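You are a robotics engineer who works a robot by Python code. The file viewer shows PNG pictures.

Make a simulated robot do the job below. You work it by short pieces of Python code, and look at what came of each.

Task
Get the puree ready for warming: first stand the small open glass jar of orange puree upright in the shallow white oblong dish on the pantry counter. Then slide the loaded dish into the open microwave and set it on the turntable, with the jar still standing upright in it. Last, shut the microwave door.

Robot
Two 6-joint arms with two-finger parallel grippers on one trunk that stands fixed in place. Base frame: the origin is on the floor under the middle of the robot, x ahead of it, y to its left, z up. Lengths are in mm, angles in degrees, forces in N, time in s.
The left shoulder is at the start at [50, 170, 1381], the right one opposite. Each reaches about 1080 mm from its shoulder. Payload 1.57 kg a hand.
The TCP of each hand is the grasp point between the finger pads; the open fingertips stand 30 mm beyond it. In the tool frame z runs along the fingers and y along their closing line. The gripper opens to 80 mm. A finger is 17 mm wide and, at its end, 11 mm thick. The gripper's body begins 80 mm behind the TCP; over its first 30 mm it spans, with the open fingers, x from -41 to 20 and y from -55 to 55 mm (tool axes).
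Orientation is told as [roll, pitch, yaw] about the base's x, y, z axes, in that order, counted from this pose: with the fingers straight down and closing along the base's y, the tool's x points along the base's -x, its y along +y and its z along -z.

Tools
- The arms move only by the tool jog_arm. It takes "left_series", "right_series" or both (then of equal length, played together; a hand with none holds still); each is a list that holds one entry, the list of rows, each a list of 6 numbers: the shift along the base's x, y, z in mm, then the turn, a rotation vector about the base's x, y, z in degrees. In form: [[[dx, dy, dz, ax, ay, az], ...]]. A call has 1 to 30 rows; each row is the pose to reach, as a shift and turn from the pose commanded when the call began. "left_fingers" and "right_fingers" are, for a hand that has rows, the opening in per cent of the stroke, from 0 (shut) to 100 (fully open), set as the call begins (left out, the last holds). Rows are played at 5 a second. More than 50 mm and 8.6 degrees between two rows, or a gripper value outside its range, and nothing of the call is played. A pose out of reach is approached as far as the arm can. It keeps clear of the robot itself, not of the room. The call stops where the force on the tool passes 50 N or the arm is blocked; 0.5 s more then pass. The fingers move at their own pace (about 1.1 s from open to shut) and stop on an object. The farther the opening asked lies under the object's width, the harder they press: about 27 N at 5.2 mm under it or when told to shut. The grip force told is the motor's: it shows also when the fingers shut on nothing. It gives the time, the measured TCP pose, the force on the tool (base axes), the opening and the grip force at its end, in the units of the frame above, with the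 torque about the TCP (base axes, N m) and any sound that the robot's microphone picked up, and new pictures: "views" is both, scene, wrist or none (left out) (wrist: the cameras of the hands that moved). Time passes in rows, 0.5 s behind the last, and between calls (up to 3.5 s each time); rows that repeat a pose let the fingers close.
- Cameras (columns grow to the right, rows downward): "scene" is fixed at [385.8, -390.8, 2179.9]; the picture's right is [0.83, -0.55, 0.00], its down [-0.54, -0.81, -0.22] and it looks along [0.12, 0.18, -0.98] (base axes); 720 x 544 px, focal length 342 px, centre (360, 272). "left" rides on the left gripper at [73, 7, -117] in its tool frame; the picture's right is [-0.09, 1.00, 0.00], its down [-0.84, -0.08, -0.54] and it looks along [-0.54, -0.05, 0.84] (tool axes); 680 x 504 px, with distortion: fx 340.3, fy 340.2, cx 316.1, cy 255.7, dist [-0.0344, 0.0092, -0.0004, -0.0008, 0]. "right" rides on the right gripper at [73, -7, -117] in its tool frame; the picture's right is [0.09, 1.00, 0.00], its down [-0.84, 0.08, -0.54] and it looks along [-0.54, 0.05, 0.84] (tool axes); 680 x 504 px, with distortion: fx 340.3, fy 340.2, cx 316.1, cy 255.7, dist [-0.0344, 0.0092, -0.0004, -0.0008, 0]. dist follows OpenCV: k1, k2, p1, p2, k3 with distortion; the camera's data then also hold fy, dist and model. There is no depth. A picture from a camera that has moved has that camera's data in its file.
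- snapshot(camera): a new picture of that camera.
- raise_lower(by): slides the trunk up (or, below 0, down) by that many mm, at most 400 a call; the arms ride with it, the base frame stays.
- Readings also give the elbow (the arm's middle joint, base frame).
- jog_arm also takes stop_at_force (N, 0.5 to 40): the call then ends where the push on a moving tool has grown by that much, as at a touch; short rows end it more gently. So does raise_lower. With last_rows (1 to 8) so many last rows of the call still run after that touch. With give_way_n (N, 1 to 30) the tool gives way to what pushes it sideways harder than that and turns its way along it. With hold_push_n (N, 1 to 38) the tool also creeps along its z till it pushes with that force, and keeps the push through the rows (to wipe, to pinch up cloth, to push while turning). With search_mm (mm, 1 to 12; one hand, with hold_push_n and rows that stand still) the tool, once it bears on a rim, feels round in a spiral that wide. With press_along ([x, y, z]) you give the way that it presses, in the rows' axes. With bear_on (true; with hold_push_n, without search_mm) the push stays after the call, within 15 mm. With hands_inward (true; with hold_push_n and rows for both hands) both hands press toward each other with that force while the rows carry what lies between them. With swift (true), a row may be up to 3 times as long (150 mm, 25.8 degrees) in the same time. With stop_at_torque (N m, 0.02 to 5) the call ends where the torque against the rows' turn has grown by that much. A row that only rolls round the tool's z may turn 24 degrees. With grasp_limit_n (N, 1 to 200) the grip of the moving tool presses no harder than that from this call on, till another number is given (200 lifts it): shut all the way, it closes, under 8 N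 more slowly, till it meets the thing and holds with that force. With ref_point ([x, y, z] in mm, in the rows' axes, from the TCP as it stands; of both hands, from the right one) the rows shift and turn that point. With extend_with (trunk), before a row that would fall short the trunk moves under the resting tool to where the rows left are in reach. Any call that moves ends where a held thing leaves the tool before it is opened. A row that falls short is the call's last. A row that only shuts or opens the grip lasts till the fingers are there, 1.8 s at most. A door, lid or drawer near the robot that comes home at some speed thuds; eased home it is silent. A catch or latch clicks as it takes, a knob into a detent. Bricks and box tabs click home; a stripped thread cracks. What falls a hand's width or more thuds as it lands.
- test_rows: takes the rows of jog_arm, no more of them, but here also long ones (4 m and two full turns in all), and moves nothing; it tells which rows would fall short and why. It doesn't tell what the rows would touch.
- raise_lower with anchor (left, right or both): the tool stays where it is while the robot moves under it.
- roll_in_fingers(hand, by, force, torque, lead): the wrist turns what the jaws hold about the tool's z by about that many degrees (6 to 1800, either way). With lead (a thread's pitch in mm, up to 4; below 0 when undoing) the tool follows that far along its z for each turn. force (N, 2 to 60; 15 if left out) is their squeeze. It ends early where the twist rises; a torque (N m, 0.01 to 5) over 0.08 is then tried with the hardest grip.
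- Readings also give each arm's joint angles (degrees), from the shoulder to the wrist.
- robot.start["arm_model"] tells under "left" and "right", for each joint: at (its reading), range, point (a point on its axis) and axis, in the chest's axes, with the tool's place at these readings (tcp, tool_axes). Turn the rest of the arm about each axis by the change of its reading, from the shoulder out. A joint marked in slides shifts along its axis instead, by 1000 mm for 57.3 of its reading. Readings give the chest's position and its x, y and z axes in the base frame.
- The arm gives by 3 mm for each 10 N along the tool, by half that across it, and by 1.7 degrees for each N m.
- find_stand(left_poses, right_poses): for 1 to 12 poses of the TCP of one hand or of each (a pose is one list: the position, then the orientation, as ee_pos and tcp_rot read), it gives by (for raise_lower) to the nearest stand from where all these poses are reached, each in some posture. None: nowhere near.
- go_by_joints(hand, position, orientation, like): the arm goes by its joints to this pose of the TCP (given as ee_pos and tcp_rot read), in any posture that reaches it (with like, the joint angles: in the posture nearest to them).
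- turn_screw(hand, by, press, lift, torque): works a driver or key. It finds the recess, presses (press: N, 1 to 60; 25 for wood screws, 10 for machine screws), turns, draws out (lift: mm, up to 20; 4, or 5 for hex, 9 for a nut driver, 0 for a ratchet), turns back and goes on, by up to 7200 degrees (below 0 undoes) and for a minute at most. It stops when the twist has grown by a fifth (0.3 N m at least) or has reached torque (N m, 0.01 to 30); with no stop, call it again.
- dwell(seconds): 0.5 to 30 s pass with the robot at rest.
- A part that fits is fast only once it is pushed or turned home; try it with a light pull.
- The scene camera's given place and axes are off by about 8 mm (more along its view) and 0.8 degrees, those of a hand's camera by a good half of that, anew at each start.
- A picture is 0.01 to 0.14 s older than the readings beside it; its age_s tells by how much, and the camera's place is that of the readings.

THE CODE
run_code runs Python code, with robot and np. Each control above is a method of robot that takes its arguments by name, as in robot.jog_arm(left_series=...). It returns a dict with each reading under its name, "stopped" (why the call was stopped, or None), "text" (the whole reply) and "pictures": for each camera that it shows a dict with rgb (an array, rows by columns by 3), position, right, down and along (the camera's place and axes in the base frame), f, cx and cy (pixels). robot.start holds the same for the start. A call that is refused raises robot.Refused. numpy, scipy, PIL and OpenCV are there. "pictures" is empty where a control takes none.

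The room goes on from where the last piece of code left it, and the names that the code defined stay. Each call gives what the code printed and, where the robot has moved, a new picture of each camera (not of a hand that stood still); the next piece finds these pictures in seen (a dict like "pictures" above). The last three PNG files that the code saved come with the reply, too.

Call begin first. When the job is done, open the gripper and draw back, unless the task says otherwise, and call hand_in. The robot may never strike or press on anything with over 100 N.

Request:
begin()

```text
The code runs in /workdir/runs/start0.
t: 0.0
left_ee_pos: [654.9, 1.5, 1160.4]
left_tcp_rot: [0.1, 0.0, 0.0]
left_ft_force: [0.1, 0.4, -0.5]
left_moment: [0.0, 0.03, 0.01]
left_gripper_width: 79.9
left_grip_force: 0.0
left_joint angles: [-15.4, 0.0, 6.0, 7.1, 0.0, -90.0, 15.4]
left_elbow: [558.6, 32.6, 1380.0]
right_ee_pos: [209.0, -636.0, 1160.1]
right_tcp_rot: [0.2, 0.0, 0.0]
right_ft_force: [-0.4, 0.0, 0.3]
right_moment: [0.02, -0.02, -0.01]
right_gripper_width: 80.0
right_grip_force: 0.1
right_joint angles: [71.1, 0.0, 3.2, 2.0, 0.0, -90.0, -71.1]
right_elbow: [176.5, -541.9, 1378.5]
trunk travel left (down, up): [-886.0, 84.0]
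chest position: [-0.5, -1.2, 1380.5]
chest axes: [[1.0, 0.0, 0.0], [0.0, 1.0, 0.0009], [0.0, -0.0009, 1.0]]
at 0 s; pictures: scene, right, left
```

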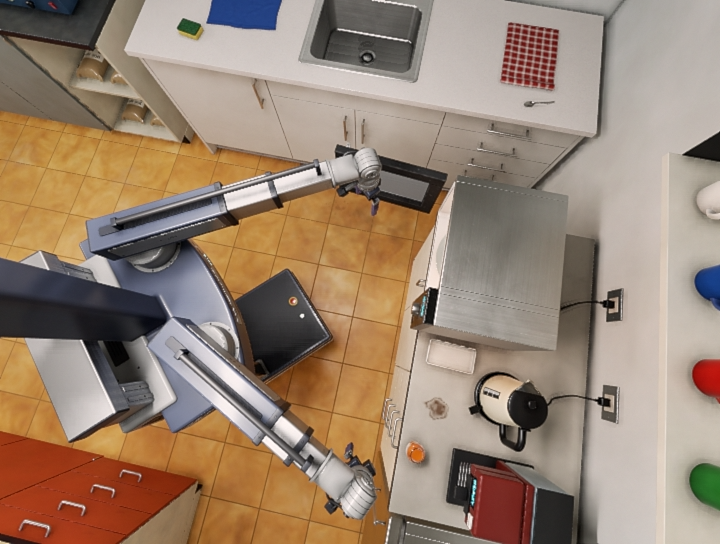

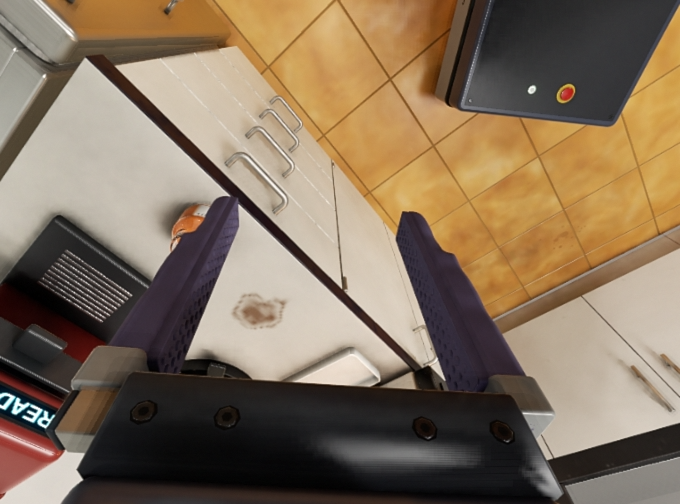

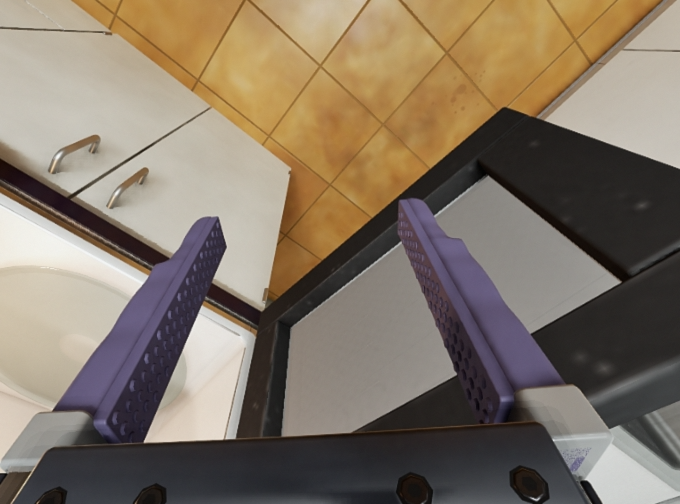

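```python
import numpy as np, cv2, json
from PIL import Image
s=robot.start
for k,v in s.items():
    if k not in('pictures','text'): print(k,v)
for c,p in s['pictures'].items():
    print(c,{k:(v if k!='rgb' else v.shape) for k,v in p.items()})
im=s['pictures']['scene']['rgb']
Image.fromarray(im).crop((320,120,660,544)).resize((1020,1272),Image.LANCZOS).save('a.png')
```

```text
stopped None
t 0.0
left_ee_pos [654.9, 1.5, 1160.4]
left_tcp_rot [0.1, 0.0, 0.0]
left_ft_force [0.1, 0.4, -0.5]
left_moment [0.0, 0.03, 0.01]
left_gripper_width 79.9
left_grip_force 0.0
left_joint angles [-15.4, 0.0, 6.0, 7.1, 0.0, -90.0, 15.4]
left_elbow [558.6, 32.6, 1380.0]
right_ee_pos [209.0, -636.0, 1160.1]
right_tcp_rot [0.2, 0.0, 0.0]
right_ft_force [-0.4, 0.0, 0.3]
right_moment [0.02, -0.02, -0.01]
right_gripper_width 80.0
right_grip_force 0.1
right_joint angles [71.1, 0.0, 3.2, 2.0, 0.0, -90.0, -71.1]
right_elbow [176.5, -541.9, 1378.5]
trunk travel left (down, up) [-886.0, 84.0]
chest position [-0.5, -1.2, 1380.5]
chest axes [[1.0, 0.0, 0.0], [0.0, 1.0, 0.0009], [0.0, -0.0009, 1.0]]
arm_model {'left': {'at': [-15.42, 0.0, 5.98, 7.07, 0.0, -90.0, 15.42], 'range': [[-107.0, 107.0], [0.0, 0.0], [0.0, 14.0], [0.0, 14.0], [-164.0, 164.0], [-115.0, 115.0], [-172.0, 172.0]], 'point': [[50.0, 171.1, -109.5], [50.0, 171.2, 0.5], [420.6, 69.0, 0.6], [558.8, 30.9, 0.7], [558.8, 30.9, 0.7], [655.2, 4.3, 0.7], [655.2, 4.2, -64.3]], 'axis': [[0.0, 0.0009, 1.0], [0.0, 0.0, 0.0], [0.964, -0.2659, 0.0003], [0.964, -0.2659, 0.0003], [-0.964, 0.2659, -0.0003], [-0.2659, -0.964, 0.0008], [0.0, 0.0008, 1.0]], 'slides': [False, False, True, True, False, False, False], 'tcp': [655.2, 4.1, -219.3], 'tool_axes': [[-1.0, 0.0, 0.0], [0.0, 1.0, -0.0008], [0.0, -0.0008, -1.0]]}, 'right': {'at': [71.1, 0.0, 3.23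, 2.01, -0.01, -90.0, -71.1], 'range': [[-107.0, 107.0], [0.0, 0.0], [0.0, 14.0], [0.0, 14.0], [-164.0, 164.0], [-115.0, 115.0], [-172.0, 172.0]], 'point': [[50.0, -168.9, -109.2], [50.0, -168.8, 0.8], [159.0, -487.1, 1.1], [176.8, -539.1, 1.2], [176.8, -539.1, 1.2], [209.2, -633.7, 1.2], [209.2, -633.8, -63.8]], 'axis': [[0.0, -0.0009, -1.0], [0.0, 0.0, 0.0], [0.324, -0.9461, 0.0008], [0.324, -0.9461, 0.0008], [0.324, -0.9461, 0.0008], [-0.9461, -0.324, 0.0004], [-0.0001, -0.0009, -1.0]], 'slides': [False, False, True, True, False, False, False], 'tcp': [209.2, -633.9, -218.8], 'tool_axes': [[-1.0, 0.0, 0.0001], [0.0, 1.0, -0.0009], [-0.0001, -0.0009, -1.0]]}}
scene {'position': array([ 385.8, -390.8, 2179.9]), 'right': array([ 0.8343, -0.5513,  0.    ]), 'down': array([-0.538 , -0.8141, -0.2186]), 'along': array([ 0.1205,  0.1824, -0.9758]), 'f': 342.3, 'cx': 360.0, 'cy': 272.0, 'age_s': 0.066, 'rgb': (544, 720, 3)}
right {'position': array([ 136.5, -644.3, 1277.2]), 'right': array([-9.120e-02,  9.958e-01,  3.000e-04]), 'down': array([0.836 , 0.0764, 0.5435]), 'along': array([ 0.5412,  0.0498, -0.8394]), 'f': 340.3, 'cx': 316.1, 'cy': 255.7, 'fy': 340.2, 'dist': array([-0.0344,  0.0092, -0.0004, -0.0008,  0.    ]), 'model': 'radial', 'age_s': 0.025, 'rgb': (504, 680, 3)}
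left {'position': array([ 582. ,    8.8, 1277.4]), 'right': array([9.150e-02, 9.958e-01, 4.000e-04]), 'down': array([ 0.8373, -0.0772,  0.5413]), 'along': array([ 0.539 , -0.0492, -0.8409]), 'f': 340.3, 'cx': 316.1, 'cy': 255.7, 'fy': 340.2, 'dist': array([-0.0344,  0.0092, -0.0004, -0.0008,  0.    ]), 'model': 'radial', 'age_s': 0.028, 'rgb': (504, 680, 3)}
at 0 s; pictures: a.png
```

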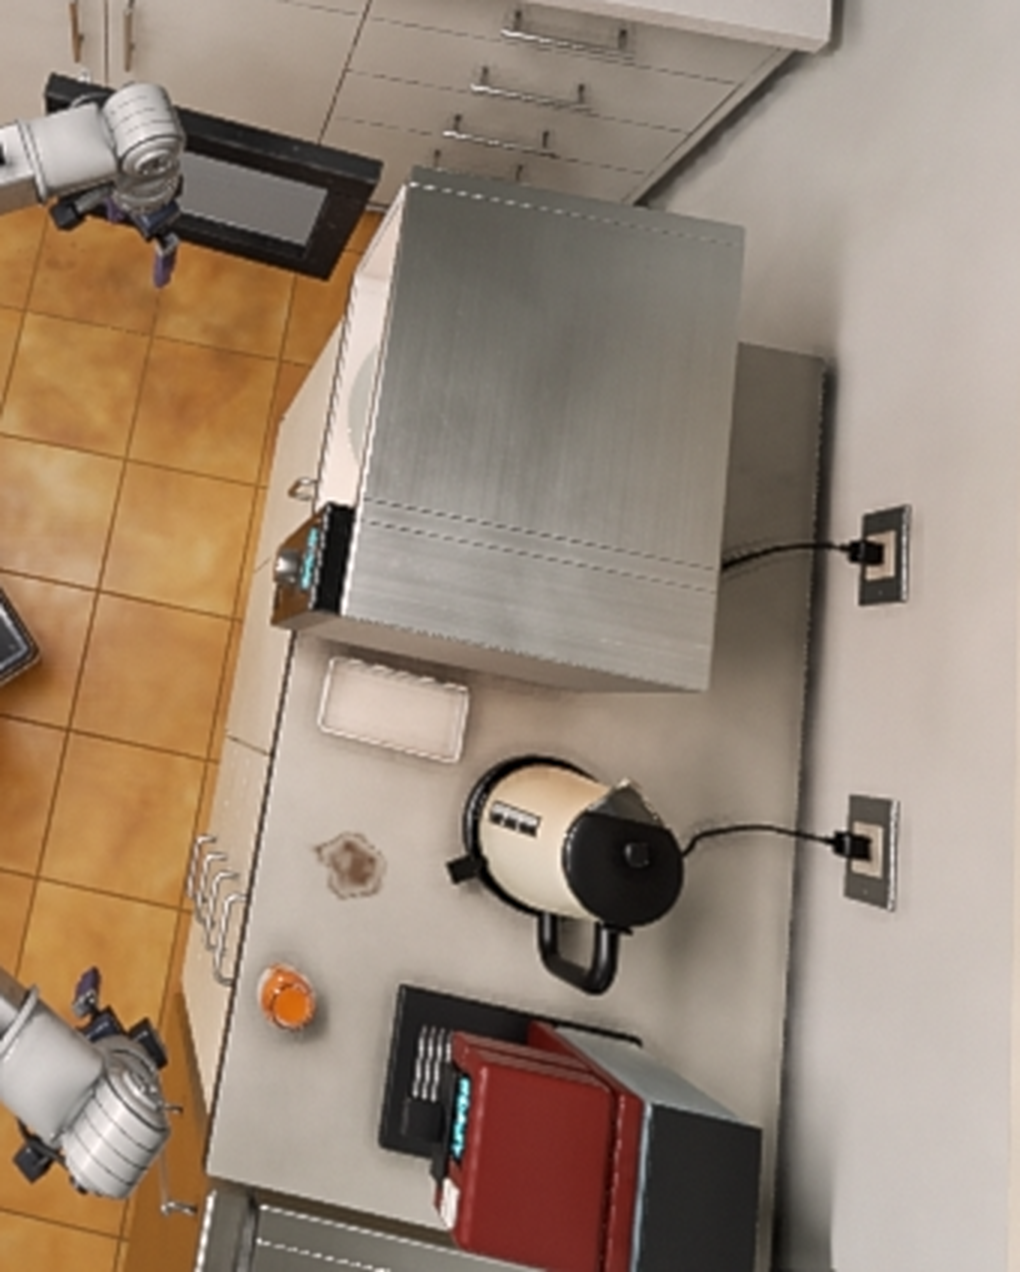

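```python
from scipy.spatial.transform import Rotation as Rot
np.set_printoptions(precision=1,suppress=True,linewidth=150)
def ray(p,u,v):
    if 'dist' in p:
        K=np.array([[p['f'],0,p['cx']],[0,p['fy'],p['cy']],[0,0,1]])
        x,y=cv2.undistortPoints(np.array([[[u,v]]],float),K,np.array(p['dist'],float))[0,0]
    else:
        x=(u-p['cx'])/p['f'];y=(v-p['cy'])/p['f']
    d=np.array(p['along'])+x*np.array(p['right'])+y*np.array(p['down'])
    return np.array(p['position'],float),d/np.linalg.norm(d)
def onz(p,u,v,z):
    o,d=ray(p,u,v); return o+d*(z-o[2])/d[2]
def onplane(p,u,v,p0,n):
    o,d=ray(p,u,v); n=np.array(n,float); return o+d*((np.array(p0)-o)@n)/(d@n)
def tri(*obs):
    A=np.zeros((3,3));b=np.zeros(3);rs=[]
    for p,u,v in obs:
        o,d=ray(p,u,v);M=np.eye(3)-np.outer(d,d);A+=M;b+=M@o;rs.append((o,M))
    X=np.linalg.solve(A,b)
    return X,np.array([np.linalg.norm(M@(X-o)) for o,M in rs])
def proj(p,X):
    X=np.atleast_2d(np.array(X,float))-np.array(p['position'])
    c=np.stack([X@np.array(p['right']),X@np.array(p['down']),X@np.array(p['along'])],1)
    x=c[:,0]/c[:,2];y=c[:,1]/c[:,2]
    if 'dist' in p:
        k1,k2,p1,p2,k3=p['dist'];r2=x*x+y*y;f=1+k1*r2+k2*r2*r2+k3*r2**3
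        x,y=x*f+2*p1*x*y+p2*(r2+2*x*x),y*f+p1*(r2+2*y*y)+2*p2*x*y
    return np.stack([p['cx']+p['f']*x,p['cy']+p.get('fy',p['f'])*y],1)
def crop(p,box,sc,name,grid=None):
    im=Image.fromarray(p['rgb']).crop(box); w,h=im.size
    im=np.array(im.resize((int(w*sc),int(h*sc)),Image.BICUBIC))
    if grid:
        for u in range((box[0]//grid+1)*grid,box[2],grid):
            x=int((u-box[0]+0.5)*sc); cv2.line(im,(x,0),(x,8),(0,255,255),1); cv2.putText(im,str(u),(x-12,20),0,0.4,(0,255,255),1)
            for v in range((box[1]//grid+1)*grid,box[3],grid):
                y=int((v-box[1]+0.5)*sc); cv2.circle(im,(x,y),1,(0,255,255),-1)
        for v in range((box[1]//grid+1)*grid,box[3],grid):
            y=int((v-box[1]+0.5)*sc); cv2.line(im,(0,y),(8,y),(0,255,255),1); cv2.putText(im,str(v),(10,y+4),0,0.4,(0,255,255),1)
    Image.fromarray(im).save(name)
P0=robot.start['pictures'];S0=P0['scene'];R0=P0['right'];L0=P0['left']
print('stain',tri((S0,437,408),(R0,260,311)))
print('counter corner',tri((S0,389.5,512),(R0,88,56)))
print('coffee tray corner',tri((S0,453.5,448),(R0,59,215)),tri((S0,447,502),(R0,59,215)))
print('dish corner',tri((S0,426,362),(R0,351,348)))
print('door bottom hinge',tri((S0,429.5,213),(L0,262,318)))
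for z in (850,900):
  print(z,[onz(S0,u,v,z) for u,v in [(389.5,512),(417.5,331),(416,453),(431,339),(476,348),(473,374),(426,362)]])
crop(R0,(0,0,680,504),2,'a.png',50)
crop(L0,(0,0,680,504),2,'b.png',50)
```

```text
stain (array([ 499.5, -705.3,  886.6]), array([7.9, 7.9]))
counter corner (array([ 171.3, -900.4,  846.2]), array([6., 6.]))
coffee tray corner (array([ 426.3, -930.4,  833.6]), array([75.9, 75.9])) (array([ 355.9, -966.4,  884. ]), array([7.2, 7.2]))
dish corner (array([ 556.7, -555.4,  898.1]), array([6.9, 6.9]))
door bottom hinge (array([ 906.3, -102.4,  916. ]), array([6., 6.]))
850 [array([ 168.1, -904.2,  850. ]), array([ 606.1, -457.1,  850. ]), array([ 352.3, -803. ,  850. ]), array([ 631.6, -510. ,  850. ]), array([ 754.2, -631.2,  850. ]), array([ 686.8, -700.2,  850. ]), array([ 565.9, -568.3,  850. ])]
900 [array([ 176.3, -884.9,  900. ]), array([ 597.9, -454.6,  900. ]), array([ 353.6, -787.5,  900. ]), array([ 622.3, -505.5,  900. ]), array([ 740.4, -622.2,  900. ]), array([ 675.5, -688.6,  900. ]), array([ 559.1, -561.7,  900. ])]
at 0 s; pictures: a.png, b.png
```

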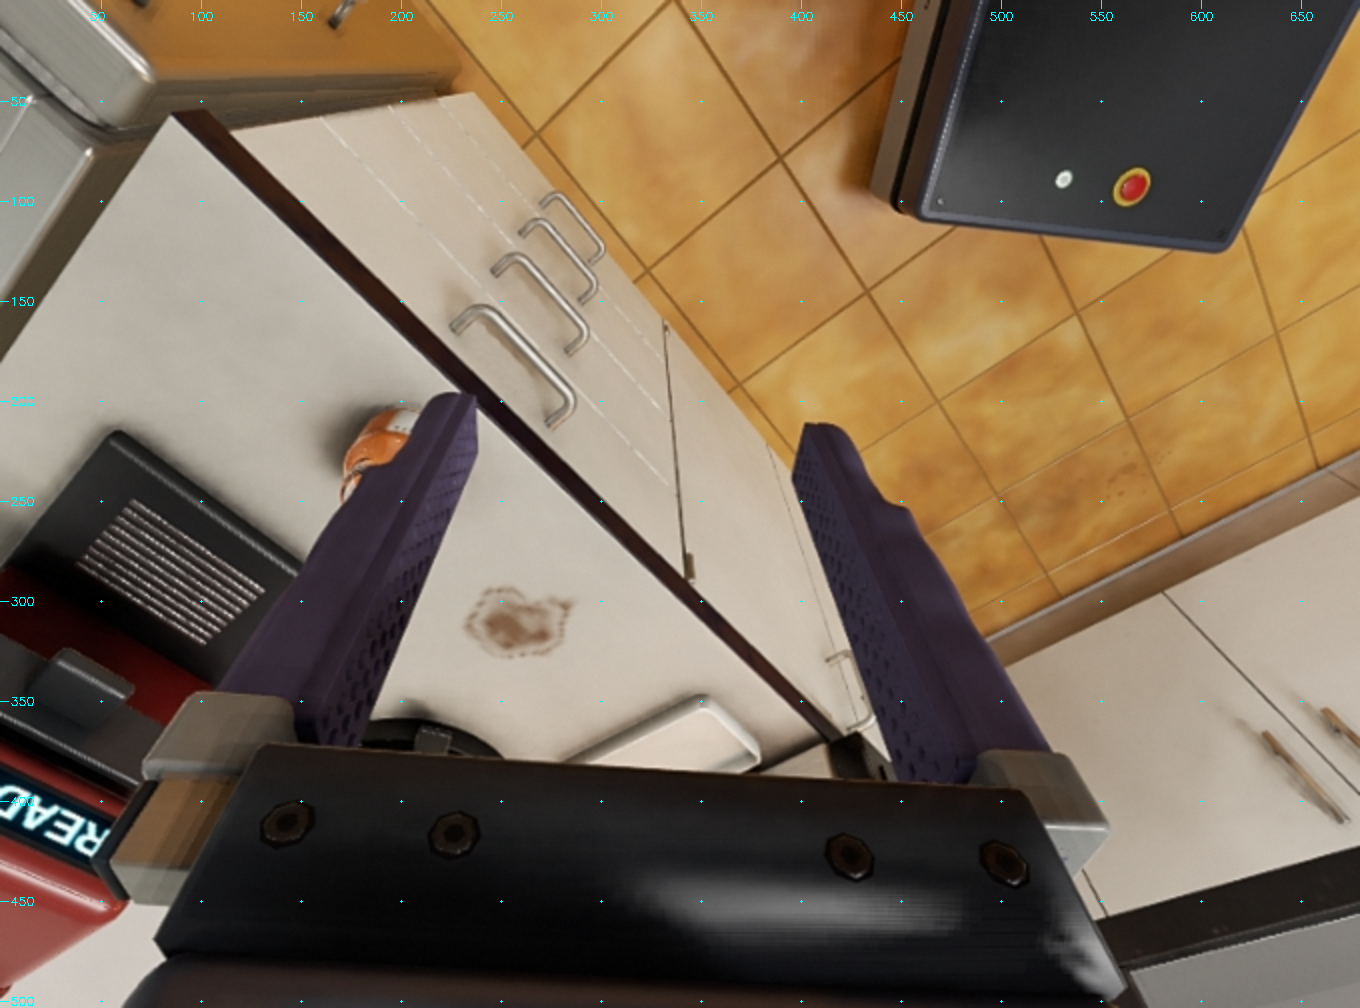

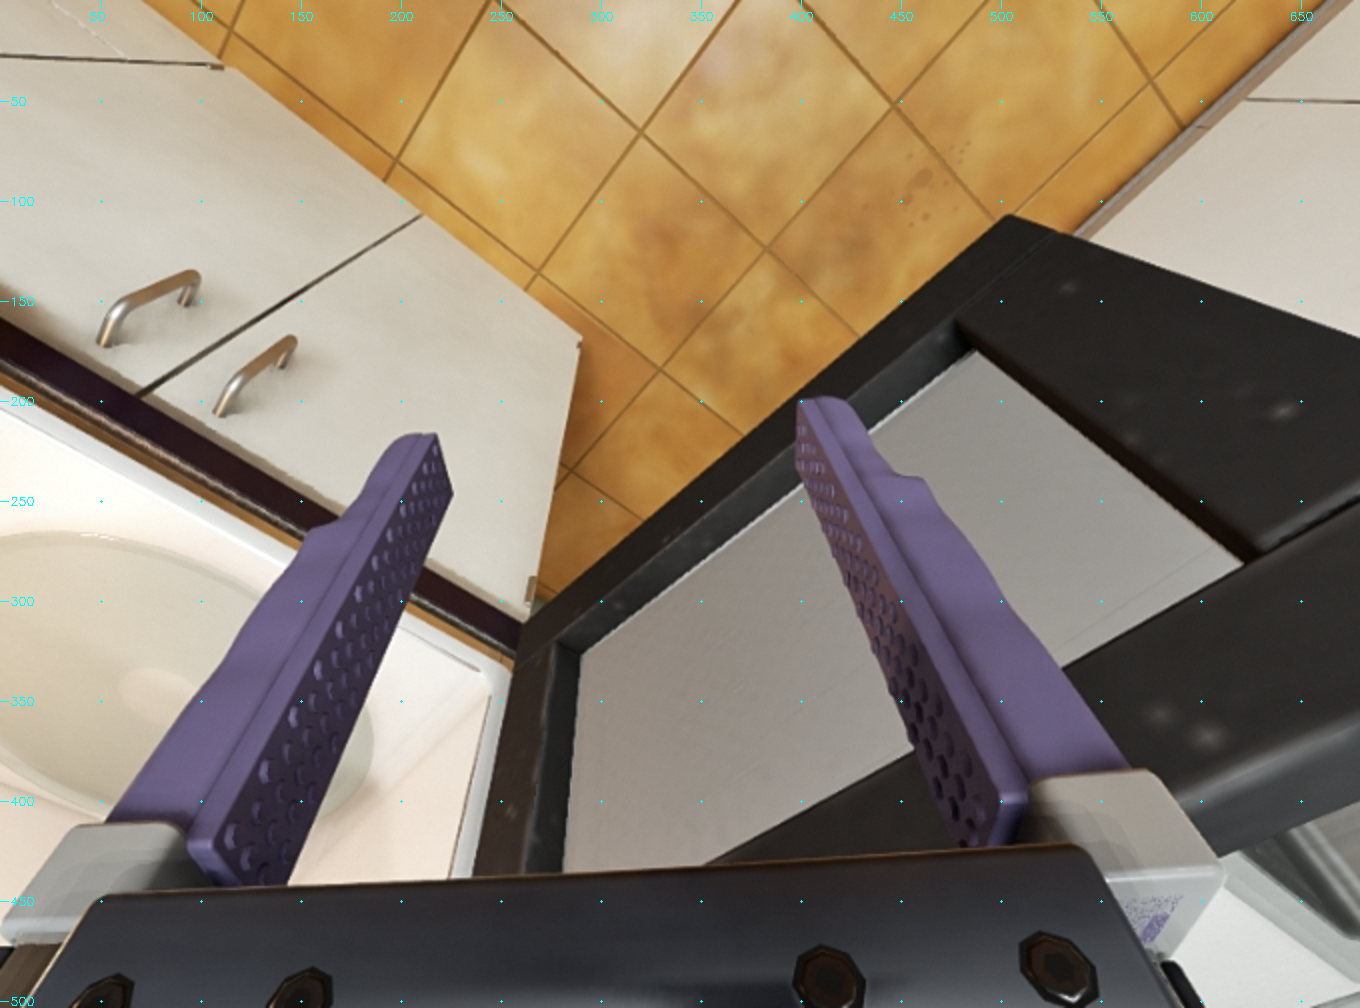

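```python
print('door free bottom',tri((S0,339,170),(L0,504,106)))
for z in (1150,1180,1200):
  print(z,'door top',[onz(S0,u,v,z) for u,v in [(336,145),(447.5,173.5)]],'mw top',[onz(S0,u,v,z) for u,v in [(457.5,176.5),(568,195.5),(556.5,350),(434,325)]])
print('door bottom L',[onz(L0,u,v,895) for u,v in [(504,106),(258,322)]])
print('sink counter',[onz(S0,u,v,900) for u,v in [(125,52),(597,135)]])
print('red cab',[onz(S0,u,v,900) for u,v in [(197,480),(0,432),(100,544)]])
print('shelf',[onz(S0,u,v,900) for u,v in [(0,35),(95,48)]])
print('coffee',[onz(S0,u,v,1200) for u,v in [(472,465),(535,488),(573,497)]])
print('kettle',[onz(S0,u,v,1110) for u,v in [(528,408)]])
def T(**k):
    r=robot.test_rows(**k);print(r['text'])
T(left_series=[[[-200,60,0,0,0,0],[-250,250,0,0,0,30],[-450,550,0,0,0,70]]])
T(right_series=[[[0,0,50,0,0,0],[100,0,50,0,0,-45],[200,50,50,0,0,-45]]])
```

```text
door free bottom (array([ 480.1, -225.1, 1796.7]), array([24.4, 24.4]))
1150 door top [array([ 686.9,  211.4, 1150. ]), array([ 937. ,  -79.7, 1150. ])] mw top [array([ 958. , -106.5, 1150. ]), array([1216.5, -358.2, 1150. ]), array([ 864.6, -711.7, 1150. ]), array([ 607.7, -454.9, 1150. ])]
1180 door top [array([ 678.2,  193.8, 1180. ]), array([ 920.9,  -88.8, 1180. ])] mw top [array([ 941.3, -114.8, 1180. ]), array([1192.3, -359.1, 1180. ]), array([ 850.7, -702.4, 1180. ]), array([ 601.3, -453. , 1180. ])]
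1200 door top [array([ 672.3,  182.1, 1200. ]), array([ 910.2,  -94.8, 1200. ])] mw top [array([ 930.2, -120.3, 1200. ]), array([1176.2, -359.8, 1200. ]), array([ 841.4, -696.1, 1200. ]), array([ 597. , -451.8, 1200. ])]
door bottom L [array([658.4, 201.1, 895. ]), array([ 939.3, -113.2,  895. ])]
sink counter [array([ 222.6, 1270.3,  900. ]), array([1702. , -208.5,  900. ])]
red cab [array([-311.2, -448.3,  900. ]), array([-811.5,   62.4,  900. ]), array([-661.6, -441.7,  900. ])]
shelf [array([-211. , 1667.5,  900. ]), array([ 119.4, 1364.3,  900. ])]
coffee [array([ 466.2, -798.3, 1200. ]), array([ 568.4, -930.3, 1200. ]), array([ 636.2, -999.8, 1200. ])]
kettle [array([ 704.2, -805.2, 1110. ])]
left hand would fall short: row 2, 3 (row 2: joint 2, 3 at its end (1 is at the shoulder); short by 166.0 mm and 25.0 degrees; another posture of the arm reaches the last pose; with extend_with the robot looks for a place from which the rows are in reach)
right hand would fall short: row 1, 2, 3 (row 1: the arm can't take that pose from this posture; short by 50.0 mm and 0.0 degrees; the last pose is in reach with the trunk moved by 50.0 mm; with extend_with the robot looks for a place from which the rows are in reach)
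at 0 s; pictures: scene
```

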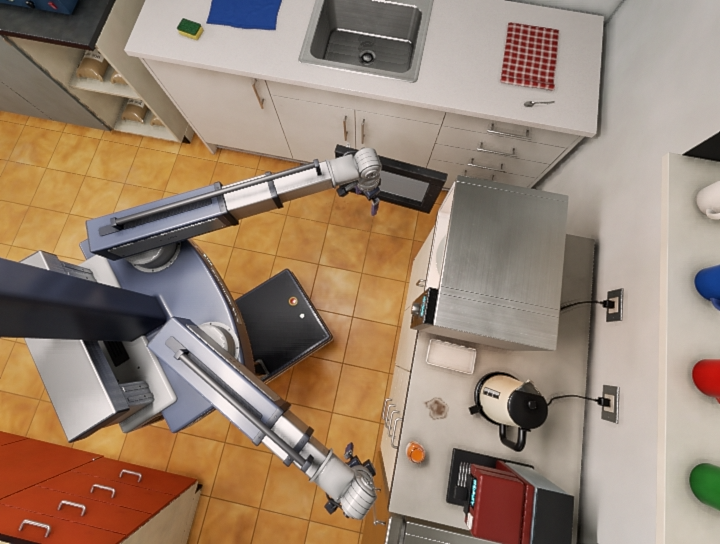

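```python
R00=np.diag([-1.,1,-1]);LT=220.
ST={k:v for k,v in robot.start.items()}
def upd(r):
    for k,v in r.items():
        if k not in('pictures','text'): ST[k]=v
    return r
def rpy2R(r): return Rot.from_euler('xyz',r,degrees=True).as_matrix()@R00
def R2rpy(R): return Rot.from_matrix(R@R00.T).as_euler('xyz',degrees=True)
def pose(h): return np.array(ST[h+'_ee_pos'],float),rpy2R(ST[h+'_tcp_rot'])
def wrist(h):
    p,R=pose(h);return p-LT*R[:,2]
def show(r,h=None):
    print('t',r.get('t'),'stopped',r.get('stopped'),'chest z',r.get('chest position',[0,0,0])[2])
    for hh in ([h] if h else ['left','right']):
        print(' ',hh,r[hh+'_ee_pos'],r[hh+'_tcp_rot'],'F',r[hh+'_ft_force'],'M',r[hh+'_moment'],'w',r[hh+'_gripper_width'],'g',r[hh+'_grip_force'],'q',r[hh+'_joint angles'])
    for k in r:
        if 'sound' in k or 'heard' in k: print(k,r[k])
def rows_w(h,Wxy,R1,step=30,ang=6,hold=0,nmin=1):
    p0,R0_=pose(h);W0=wrist(h);W1=np.array([Wxy[0],Wxy[1],W0[2]])
    rv=Rot.from_matrix(R1@R0_.T).as_rotvec();a=np.degrees(np.linalg.norm(rv))
    d=np.linalg.norm(W1-W0)+LT*np.linalg.norm(np.cross(rv,R0_[:,2]))
    n=max(nmin,int(np.ceil(max(d/step,a/ang))))
    rows=[]
    for i in range(1,n+1):
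        s=i/n;R=Rot.from_rotvec(rv*s).as_matrix()@R0_
        p=W0+(W1-W0)*s+LT*R[:,2]
        rows.append([*map(float,p-p0),*map(float,np.degrees(rv*s))])
    return rows+[rows[-1]]*hold
def jog(h,rows,fingers=None,quiet=False,**k):
    a={h+'_series':[rows]}
    if fingers is not None:a[h+'_fingers']=fingers
    r=upd(robot.jog_arm(**a,**k))
    if not quiet: show(r,h)
    return r
def lift(by,h=None,**k):
    r=upd(robot.raise_lower(by=float(by),**k));show(r,h);return r
def Rz(a): return Rot.from_euler('z',a,degrees=True).as_matrix()
for dz in (5,15,30,-15): T(right_series=[[[0,0,dz,0,0,0]]])
r=jog('left',rows_w('left',(460,80),R00))
r=jog('left',rows_w('left',(440,340),Rz(30)@R00))
r=jog('left',rows_w('left',(280,540),Rz(60)@R00))
print(r['text'])
```

```text
right hand would fall short: row 1 (row 1: the arm can't take that pose from this posture; short by 5.0 mm and 0.0 degrees; no clear posture reaches the last pose from here; with extend_with the robot looks for a place from which the rows are in reach)
right hand would fall short: row 1 (row 1: the arm can't take that pose from this posture; short by 15.0 mm and 0.0 degrees; no clear posture reaches the last pose from here; with extend_with the robot looks for a place from which the rows are in reach)
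right hand would fall short: row 1 (row 1: the arm can't take that pose from this posture; short by 30.0 mm and 0.0 degrees; no clear posture reaches the last pose from here; it does with the tool turned by [-21.0, 21.0, 0.0] degrees about the base axes; with extend_with the robot looks for a place from which the rows are in reach)
right hand would fall short: row 1 (row 1: the arm can't take that pose from this posture; short by 15.0 mm and 0.0 degrees; no clear posture reaches the last pose from here; with extend_with the robot looks for a place from which the rows are in reach)
t 2.1 stopped None chest z 1380.5
  left [460.6, 82.9, 1160.5] [0.0, -0.1, 0.0] F [0.1, -0.2, 0.2] M [-0.01, 0.01, 0.0] w 79.9 g 0.2 q [-12.0, 0.0, 0.1, 1.0, 0.0, -89.9, 12.0]
t 3.2 stopped None chest z 1380.5
  left [456.1, 146.7, 1160.8] [0.0, 0.3, 7.8] F [-0.3, -0.1, 0.9] M [0.01, 0.01, 0.03] w 79.9 g 0.1 q [-3.0, 0.0, 0.1, 0.3, 0.1, -90.3, 10.7]
t 3.6 stopped None chest z 1380.5
  left [456.0, 153.3, 1161.1] [0.0, 0.2, 8.3] F [0.2, 0.5, -0.3] M [0.02, -0.01, 0.01] w 79.9 g 0.1 q [-2.4, 0.0, 0.1, 0.3, 0.1, -90.3, 10.6]
t: 3.6
left_ee_pos: [456.0, 153.3, 1161.1]
left_tcp_rot: [0.0, 0.2, 8.3]
left_ft_force: [0.2, 0.5, -0.3]
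left_moment: [0.02, -0.01, 0.01]
left_gripper_width: 79.9
left_grip_force: 0.1
left_joint angles: [-2.4, 0.0, 0.1, 0.3, 0.1, -90.3, 10.6]
left_elbow: [355.4, 154.8, 1379.2]
left hand out of reach, approached as far as the arm can: row 1 (row 1: joint 2, 3 at its end (1 is at the shoulder); short by 24.0 mm and 3.0 degrees)
right_ee_pos: [208.5, -634.0, 1158.8]
right_tcp_rot: [0.2, 0.0, 0.0]
right_ft_force: [-0.1, -0.1, 0.3]
right_moment: [-0.01, 0.0, -0.01]
right_gripper_width: 80.0
right_grip_force: 0.1
right_joint angles: [71.1, 0.0, 3.2, 2.0, 0.0, -90.1, -71.1]
right_elbow: [176.5, -541.9, 1378.5]
left joints allow a turn about the tool's z of: [180.0, -160.0]
trunk travel left (down, up): [-886.0, 84.0]
chest position: [-0.9, -0.8, 1380.5]
chest axes: [[1.0, 0.0, 0.0003], [0.0, 1.0, 0.0006], [-0.0003, -0.0006, 1.0]]
at 4 s; pictures: scene, left
```

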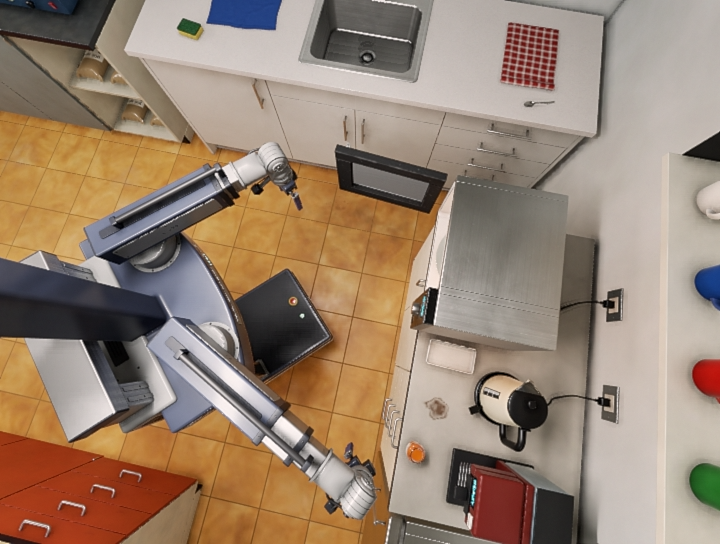

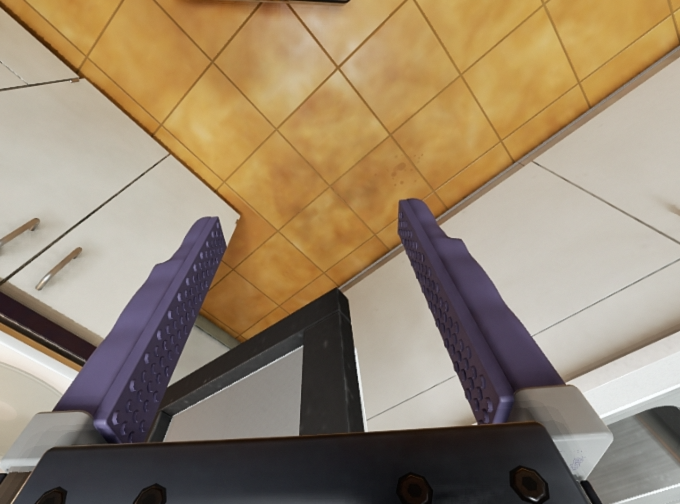

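```python
SH={'left':np.array([49.5,170.]),'right':np.array([49.5,-170.])}
def rows_w(h,Wxy,R1,step=30,ang=6,hold=0,nmin=1,polar=False):
    p0,R0_=pose(h);W0=wrist(h);W1=np.array([Wxy[0],Wxy[1],W0[2]])
    rv=Rot.from_matrix(R1@R0_.T).as_rotvec();a=np.degrees(np.linalg.norm(rv))
    d=np.linalg.norm(W1-W0)*(1.15 if polar else 1)+LT*np.linalg.norm(np.cross(rv,R0_[:,2]))
    n=max(nmin,int(np.ceil(max(d/step,a/ang))))
    a0=W0[:2]-SH[h];a1=W1[:2]-SH[h]
    r0,r1=np.linalg.norm(a0),np.linalg.norm(a1);t0,t1=np.arctan2(a0[1],a0[0]),np.arctan2(a1[1],a1[0])
    rows=[]
    for i in range(1,n+1):
        s=i/n;R=Rot.from_rotvec(rv*s).as_matrix()@R0_
        W=W0+(W1-W0)*s
        if polar:
            t=t0+(t1-t0)*s;W[:2]=SH[h]+(r0+(r1-r0)*s)*np.array([np.cos(t),np.sin(t)])
        p=W+LT*R[:,2]
        rows.append([*map(float,p-p0),*map(float,np.degrees(rv*s))])
    return rows+[rows[-1]]*hold
O=np.array([601.,-453,0]);U=np.array([1,1,0])/2**.5;N=np.array([1,-1,0])/2**.5;Z=np.array([0,0,1.])
def c2b(u,n,z=0): return O+u*U+n*N+z*Z
def b2c(p):
    p=np.array(p,float)-O;return np.stack([p@U,p@N,p@Z],-1)
def Ry(a): return Rot.from_euler('y',a,degrees=True).as_matrix()
def Rx(a): return Rot.from_euler('x',a,degrees=True).as_matrix()
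lift(80)
r=jog('right',rows_w('right',c2b(-330,0),Rz(-45)@R00,polar=True),views='wrist');R1=r['pictures']['right']
r=jog('right',rows_w('right',c2b(-110,70),Rz(-45)@R00,polar=True),views='wrist');R2=r['pictures']['right']
r=jog('left',rows_w('left',(480,60),Rz(-40)@Ry(-30)@R00,polar=True),views='both');L1=r['pictures']['left'];S1=r['pictures']['scene']
crop(R1,(0,0,680,504),2,'a.png',50)
```

```text
t 5.1 stopped None chest z 1459.6
  left [456.3, 151.8, 1240.4] [0.1, 0.2, 8.3] F [-0.6, -0.7, -0.4] M [-0.01, -0.06, -0.02] w 79.9 g 0.0 q [-2.4, 0.0, 0.1, 0.3, 0.0, -90.3, 10.6]
  right [208.7, -634.9, 1239.8] [0.2, 0.0, 0.0] F [-0.9, -0.7, 0.0] M [-0.03, -0.04, 0.02] w 80.0 g 0.0 q [71.1, 0.0, 3.2, 2.0, 0.0, -90.0, -71.1]
t 7.6 stopped None chest z 1459.8
  right [368.3, -685.9, 1239.4] [0.1, -0.1, -45.0] F [-0.3, -0.1, -0.2] M [0.03, -0.02, -0.01] w 80.0 g 0.1 q [58.3, 0.0, 6.5, 5.3, 0.1, -89.8, -13.3]
t 10.0 stopped None chest z 1459.8
  right [572.4, -579.8, 1239.6] [-0.3, 0.0, -45.0] F [0.3, 0.2, 0.0] M [0.01, 0.02, -0.03] w 80.0 g 0.1 q [38.0, 0.0, 8.1, 7.0, -0.2, -90.0, 7.0]
t 12.6 stopped None chest z 1459.6
  left [564.5, -11.9, 1269.5] [-0.2, -29.9, -40.0] F [0.0, -0.3, 0.5] M [0.02, 0.05, 0.02] w 79.9 g 0.0 q [-14.2, 0.0, 1.2, 1.4, 14.3, -63.4, -29.3]
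at 13 s; pictures: scene, right, left, a.png
```

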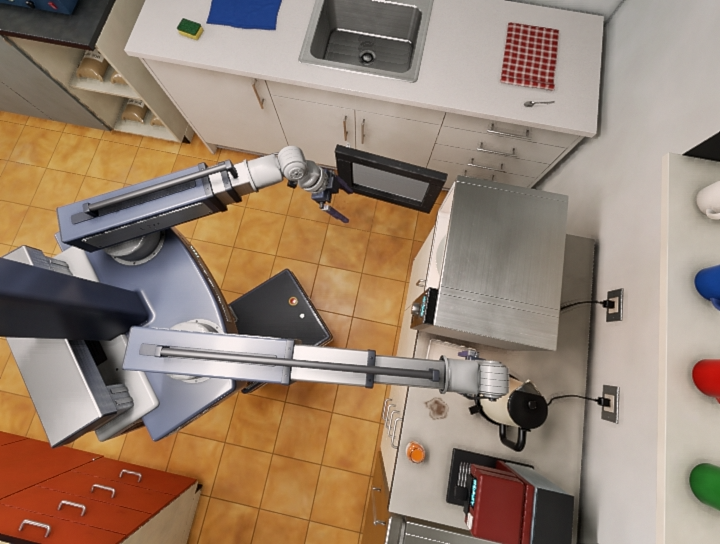

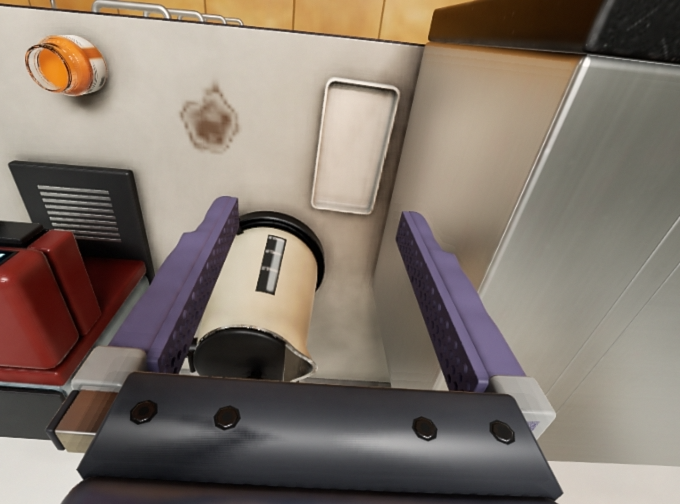

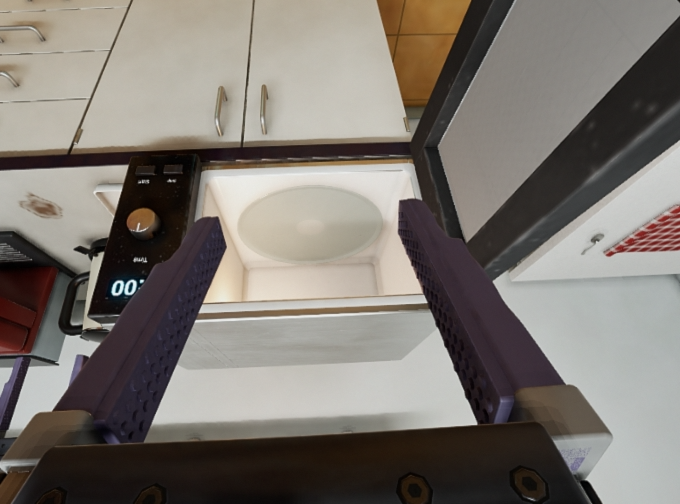

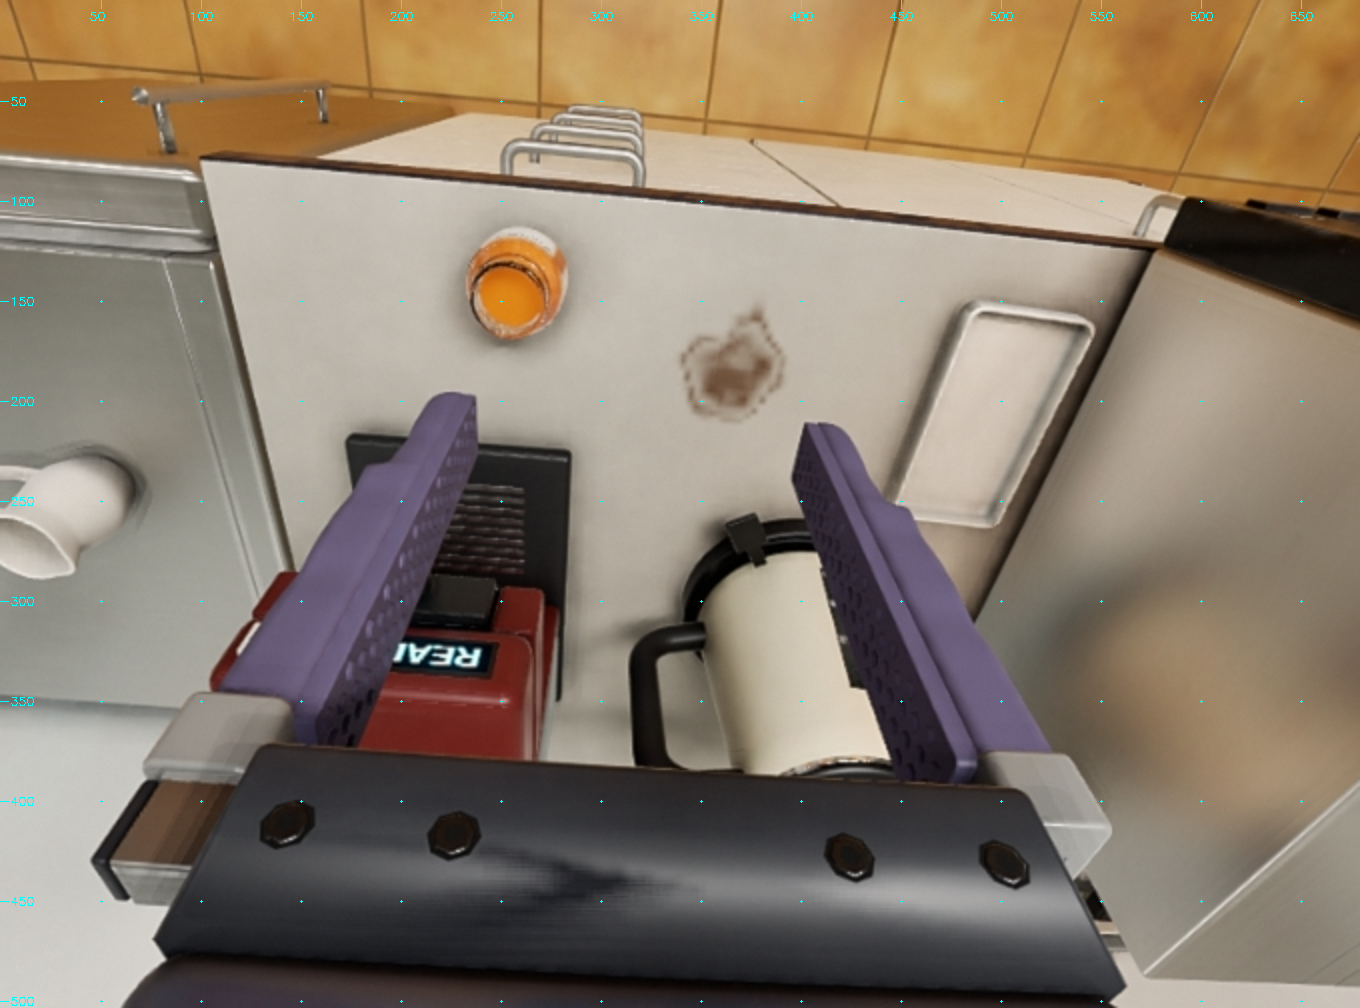

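```python
def multi(items,name,sc=6,grid=10):
    ims=[]
    for p,box in items:
        crop(p,box,sc,'/tmp/_t.png',grid);ims.append(np.array(Image.open('/tmp/_t.png')))
    H=max(i.shape[0] for i in ims)
    Image.fromarray(np.hstack([np.pad(i,((0,H-i.shape[0]),(0,6),(0,0))) for i in ims])).save(name)
multi([(R1,(435,135,565,275)),(R2,(295,65,425,225))],'a.png',6)
multi([(R1,(220,100,300,180)),(R2,(15,20,120,110))],'b.png',8)
crop(L1,(70,130,470,390),4,'c.png',20)
```

```text
at 13 s; pictures: _t.png, b.png, c.png
```

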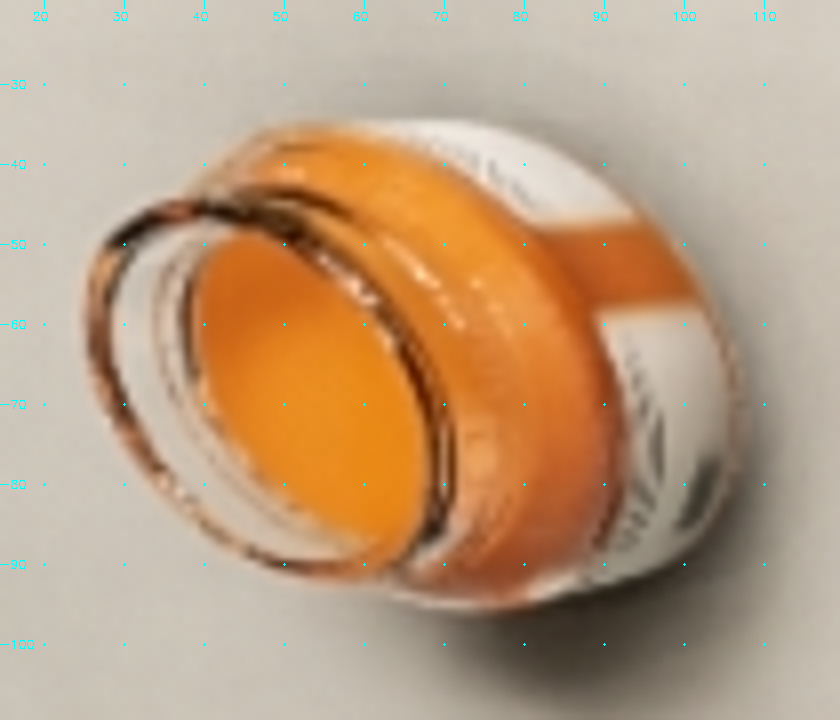

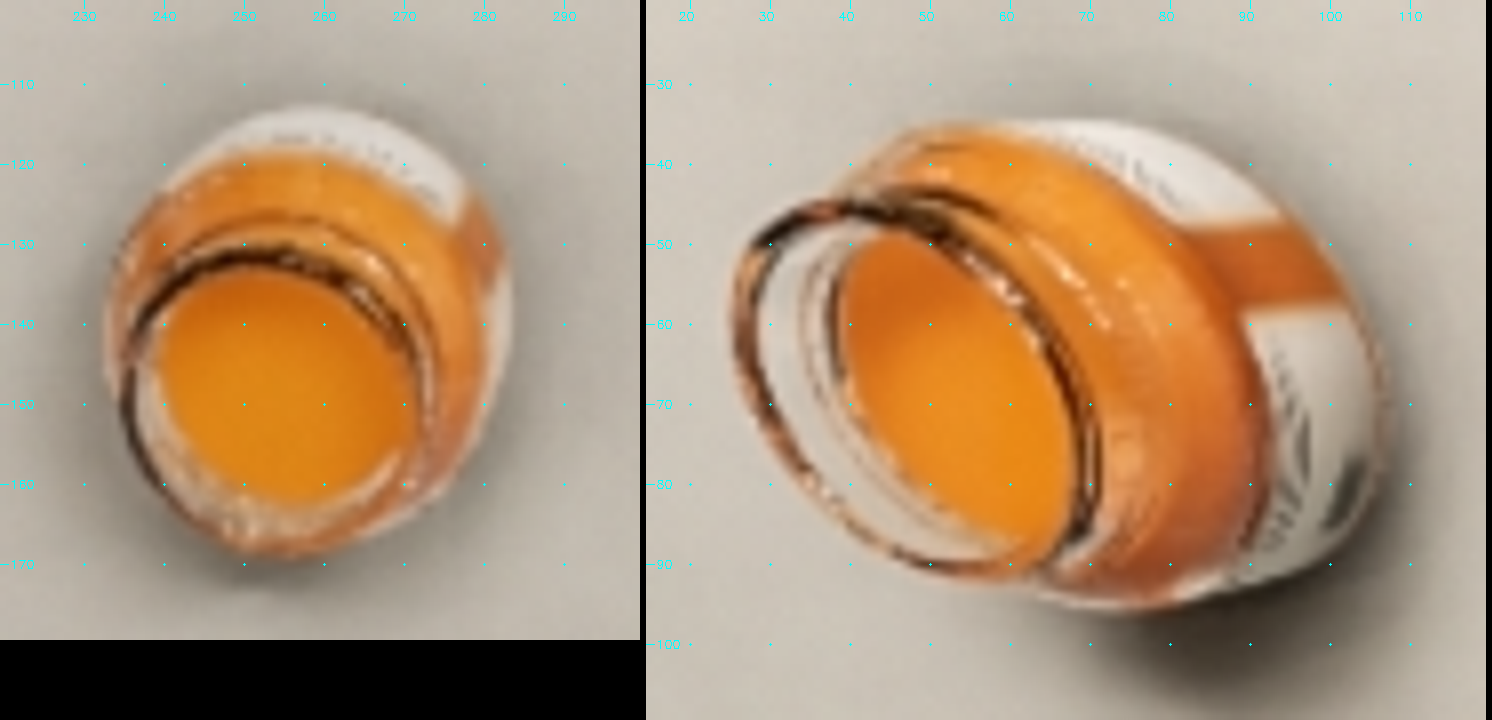

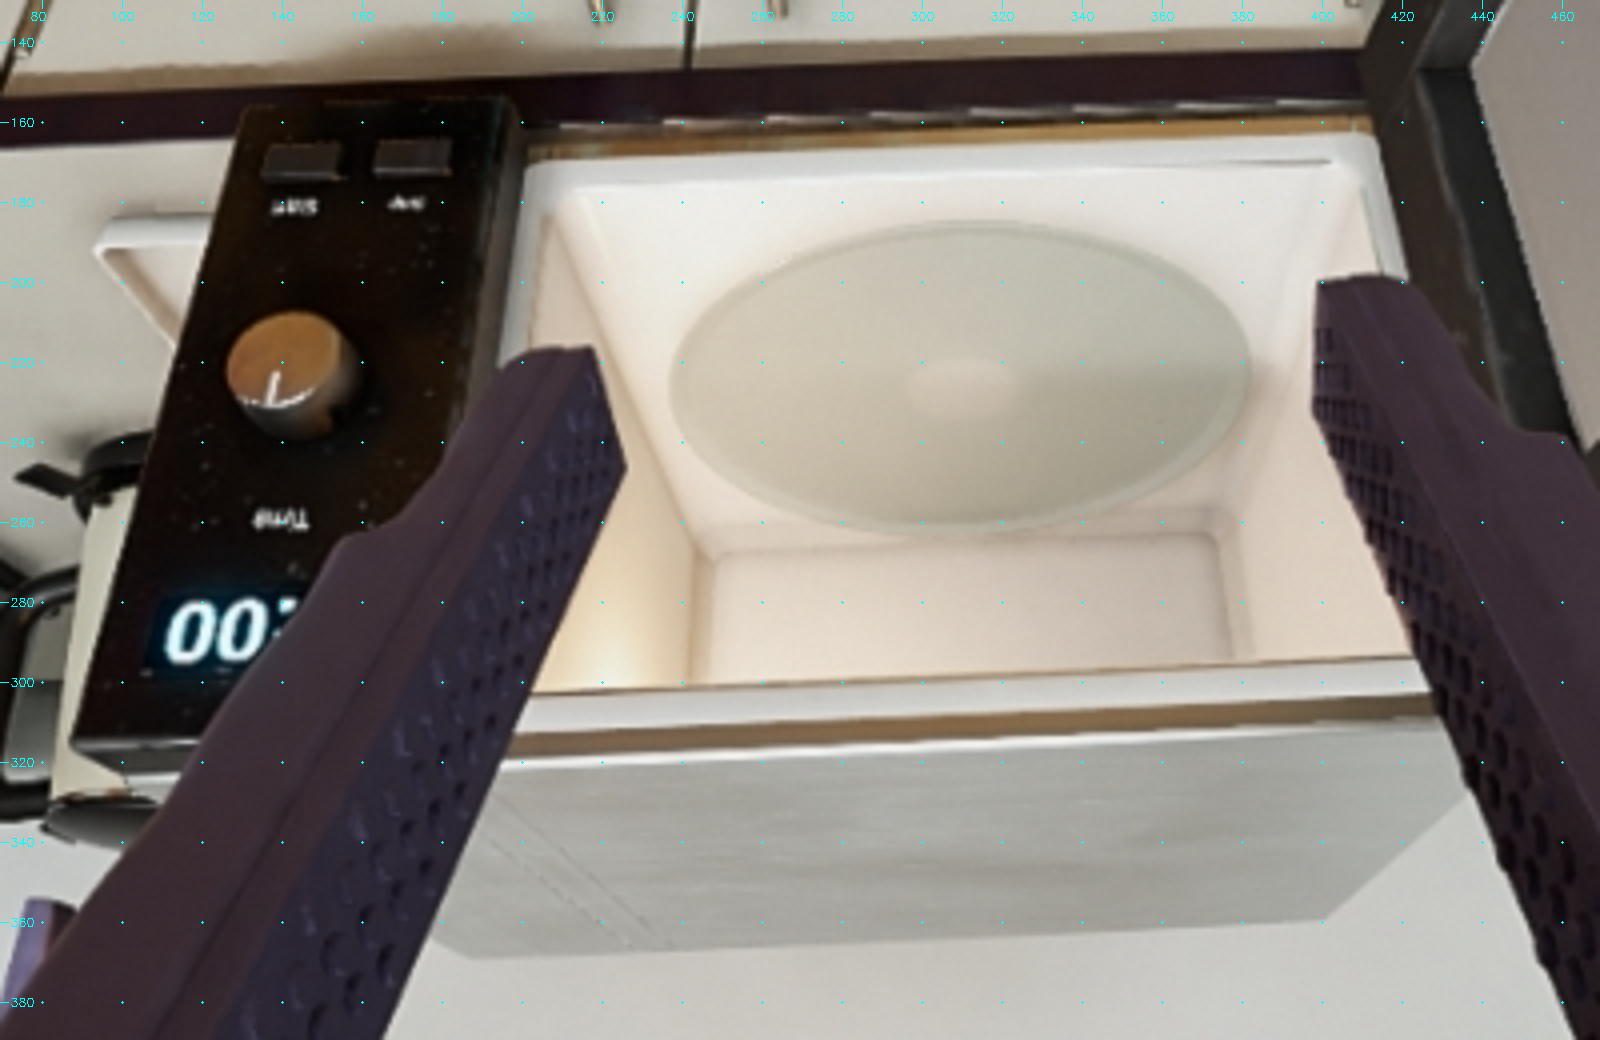

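```python
def crop(p,box,sc,name,grid=None):
    im=Image.fromarray(p['rgb']).crop(box); w,h=im.size
    im=np.array(im.resize((int(w*sc),int(h*sc)),Image.BICUBIC))
    if grid:
        for u in range((box[0]//grid+1)*grid,box[2],grid):
            x=int((u-box[0]+0.5)*sc); cv2.line(im,(x,0),(x,8),(0,255,255),1); cv2.putText(im,str(u),(x-12,20),0,0.4,(0,255,255),1)
            for v in range((box[1]//grid+1)*grid,box[3],grid):
                y=int((v-box[1]+0.5)*sc); cv2.circle(im,(x,y),1,(0,255,255),-1)
        for v in range((box[1]//grid+1)*grid,box[3],grid):
            y=int((v-box[1]+0.5)*sc); cv2.line(im,(0,y),(8,y),(0,255,255),1); cv2.putText(im,str(v),(10,y+4),0,0.4,(0,255,255),1)
    if name: Image.fromarray(im).save(name)
    return im
def multi(items,name,sc=6,grid=10):
    ims=[crop(p,box,sc,None,grid) for p,box in items]
    H=max(i.shape[0] for i in ims)
    Image.fromarray(np.hstack([np.pad(i,((0,H-i.shape[0]),(0,6),(0,0))) for i in ims])).save(name)
multi([(R1,(435,135,565,275)),(R2,(295,65,425,225))],'a.png',6)
multi([(R1,(330,140,410,220)),(R2,(170,75,250,160))],'b.png',8)
X,e=tri((R1,254,149.5),(R2,48,68.5));print('jar mouth',X,b2c(X),e)
for pp,pts in((R1,[(234.5,150),(273.5,150),(253,130.5),(254,169)]),(R2,[(25,60),(71.5,78),(38,44),(58,92.5)])):
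    print([np.linalg.norm(onz(pp,u,v,X[2])-X).round(1) for u,v in pts])
```

```text
jar mouth [ 352.  -767.6  953.6] [-398.5   46.4  953.6] [1.8 1.8]
[np.float64(22.4), np.float64(23.7), np.float64(23.4), np.float64(22.0)]
[np.float64(23.2), np.float64(23.6), np.float64(20.9), np.float64(25.0)]
at 13 s; pictures: a.png, b.png
```

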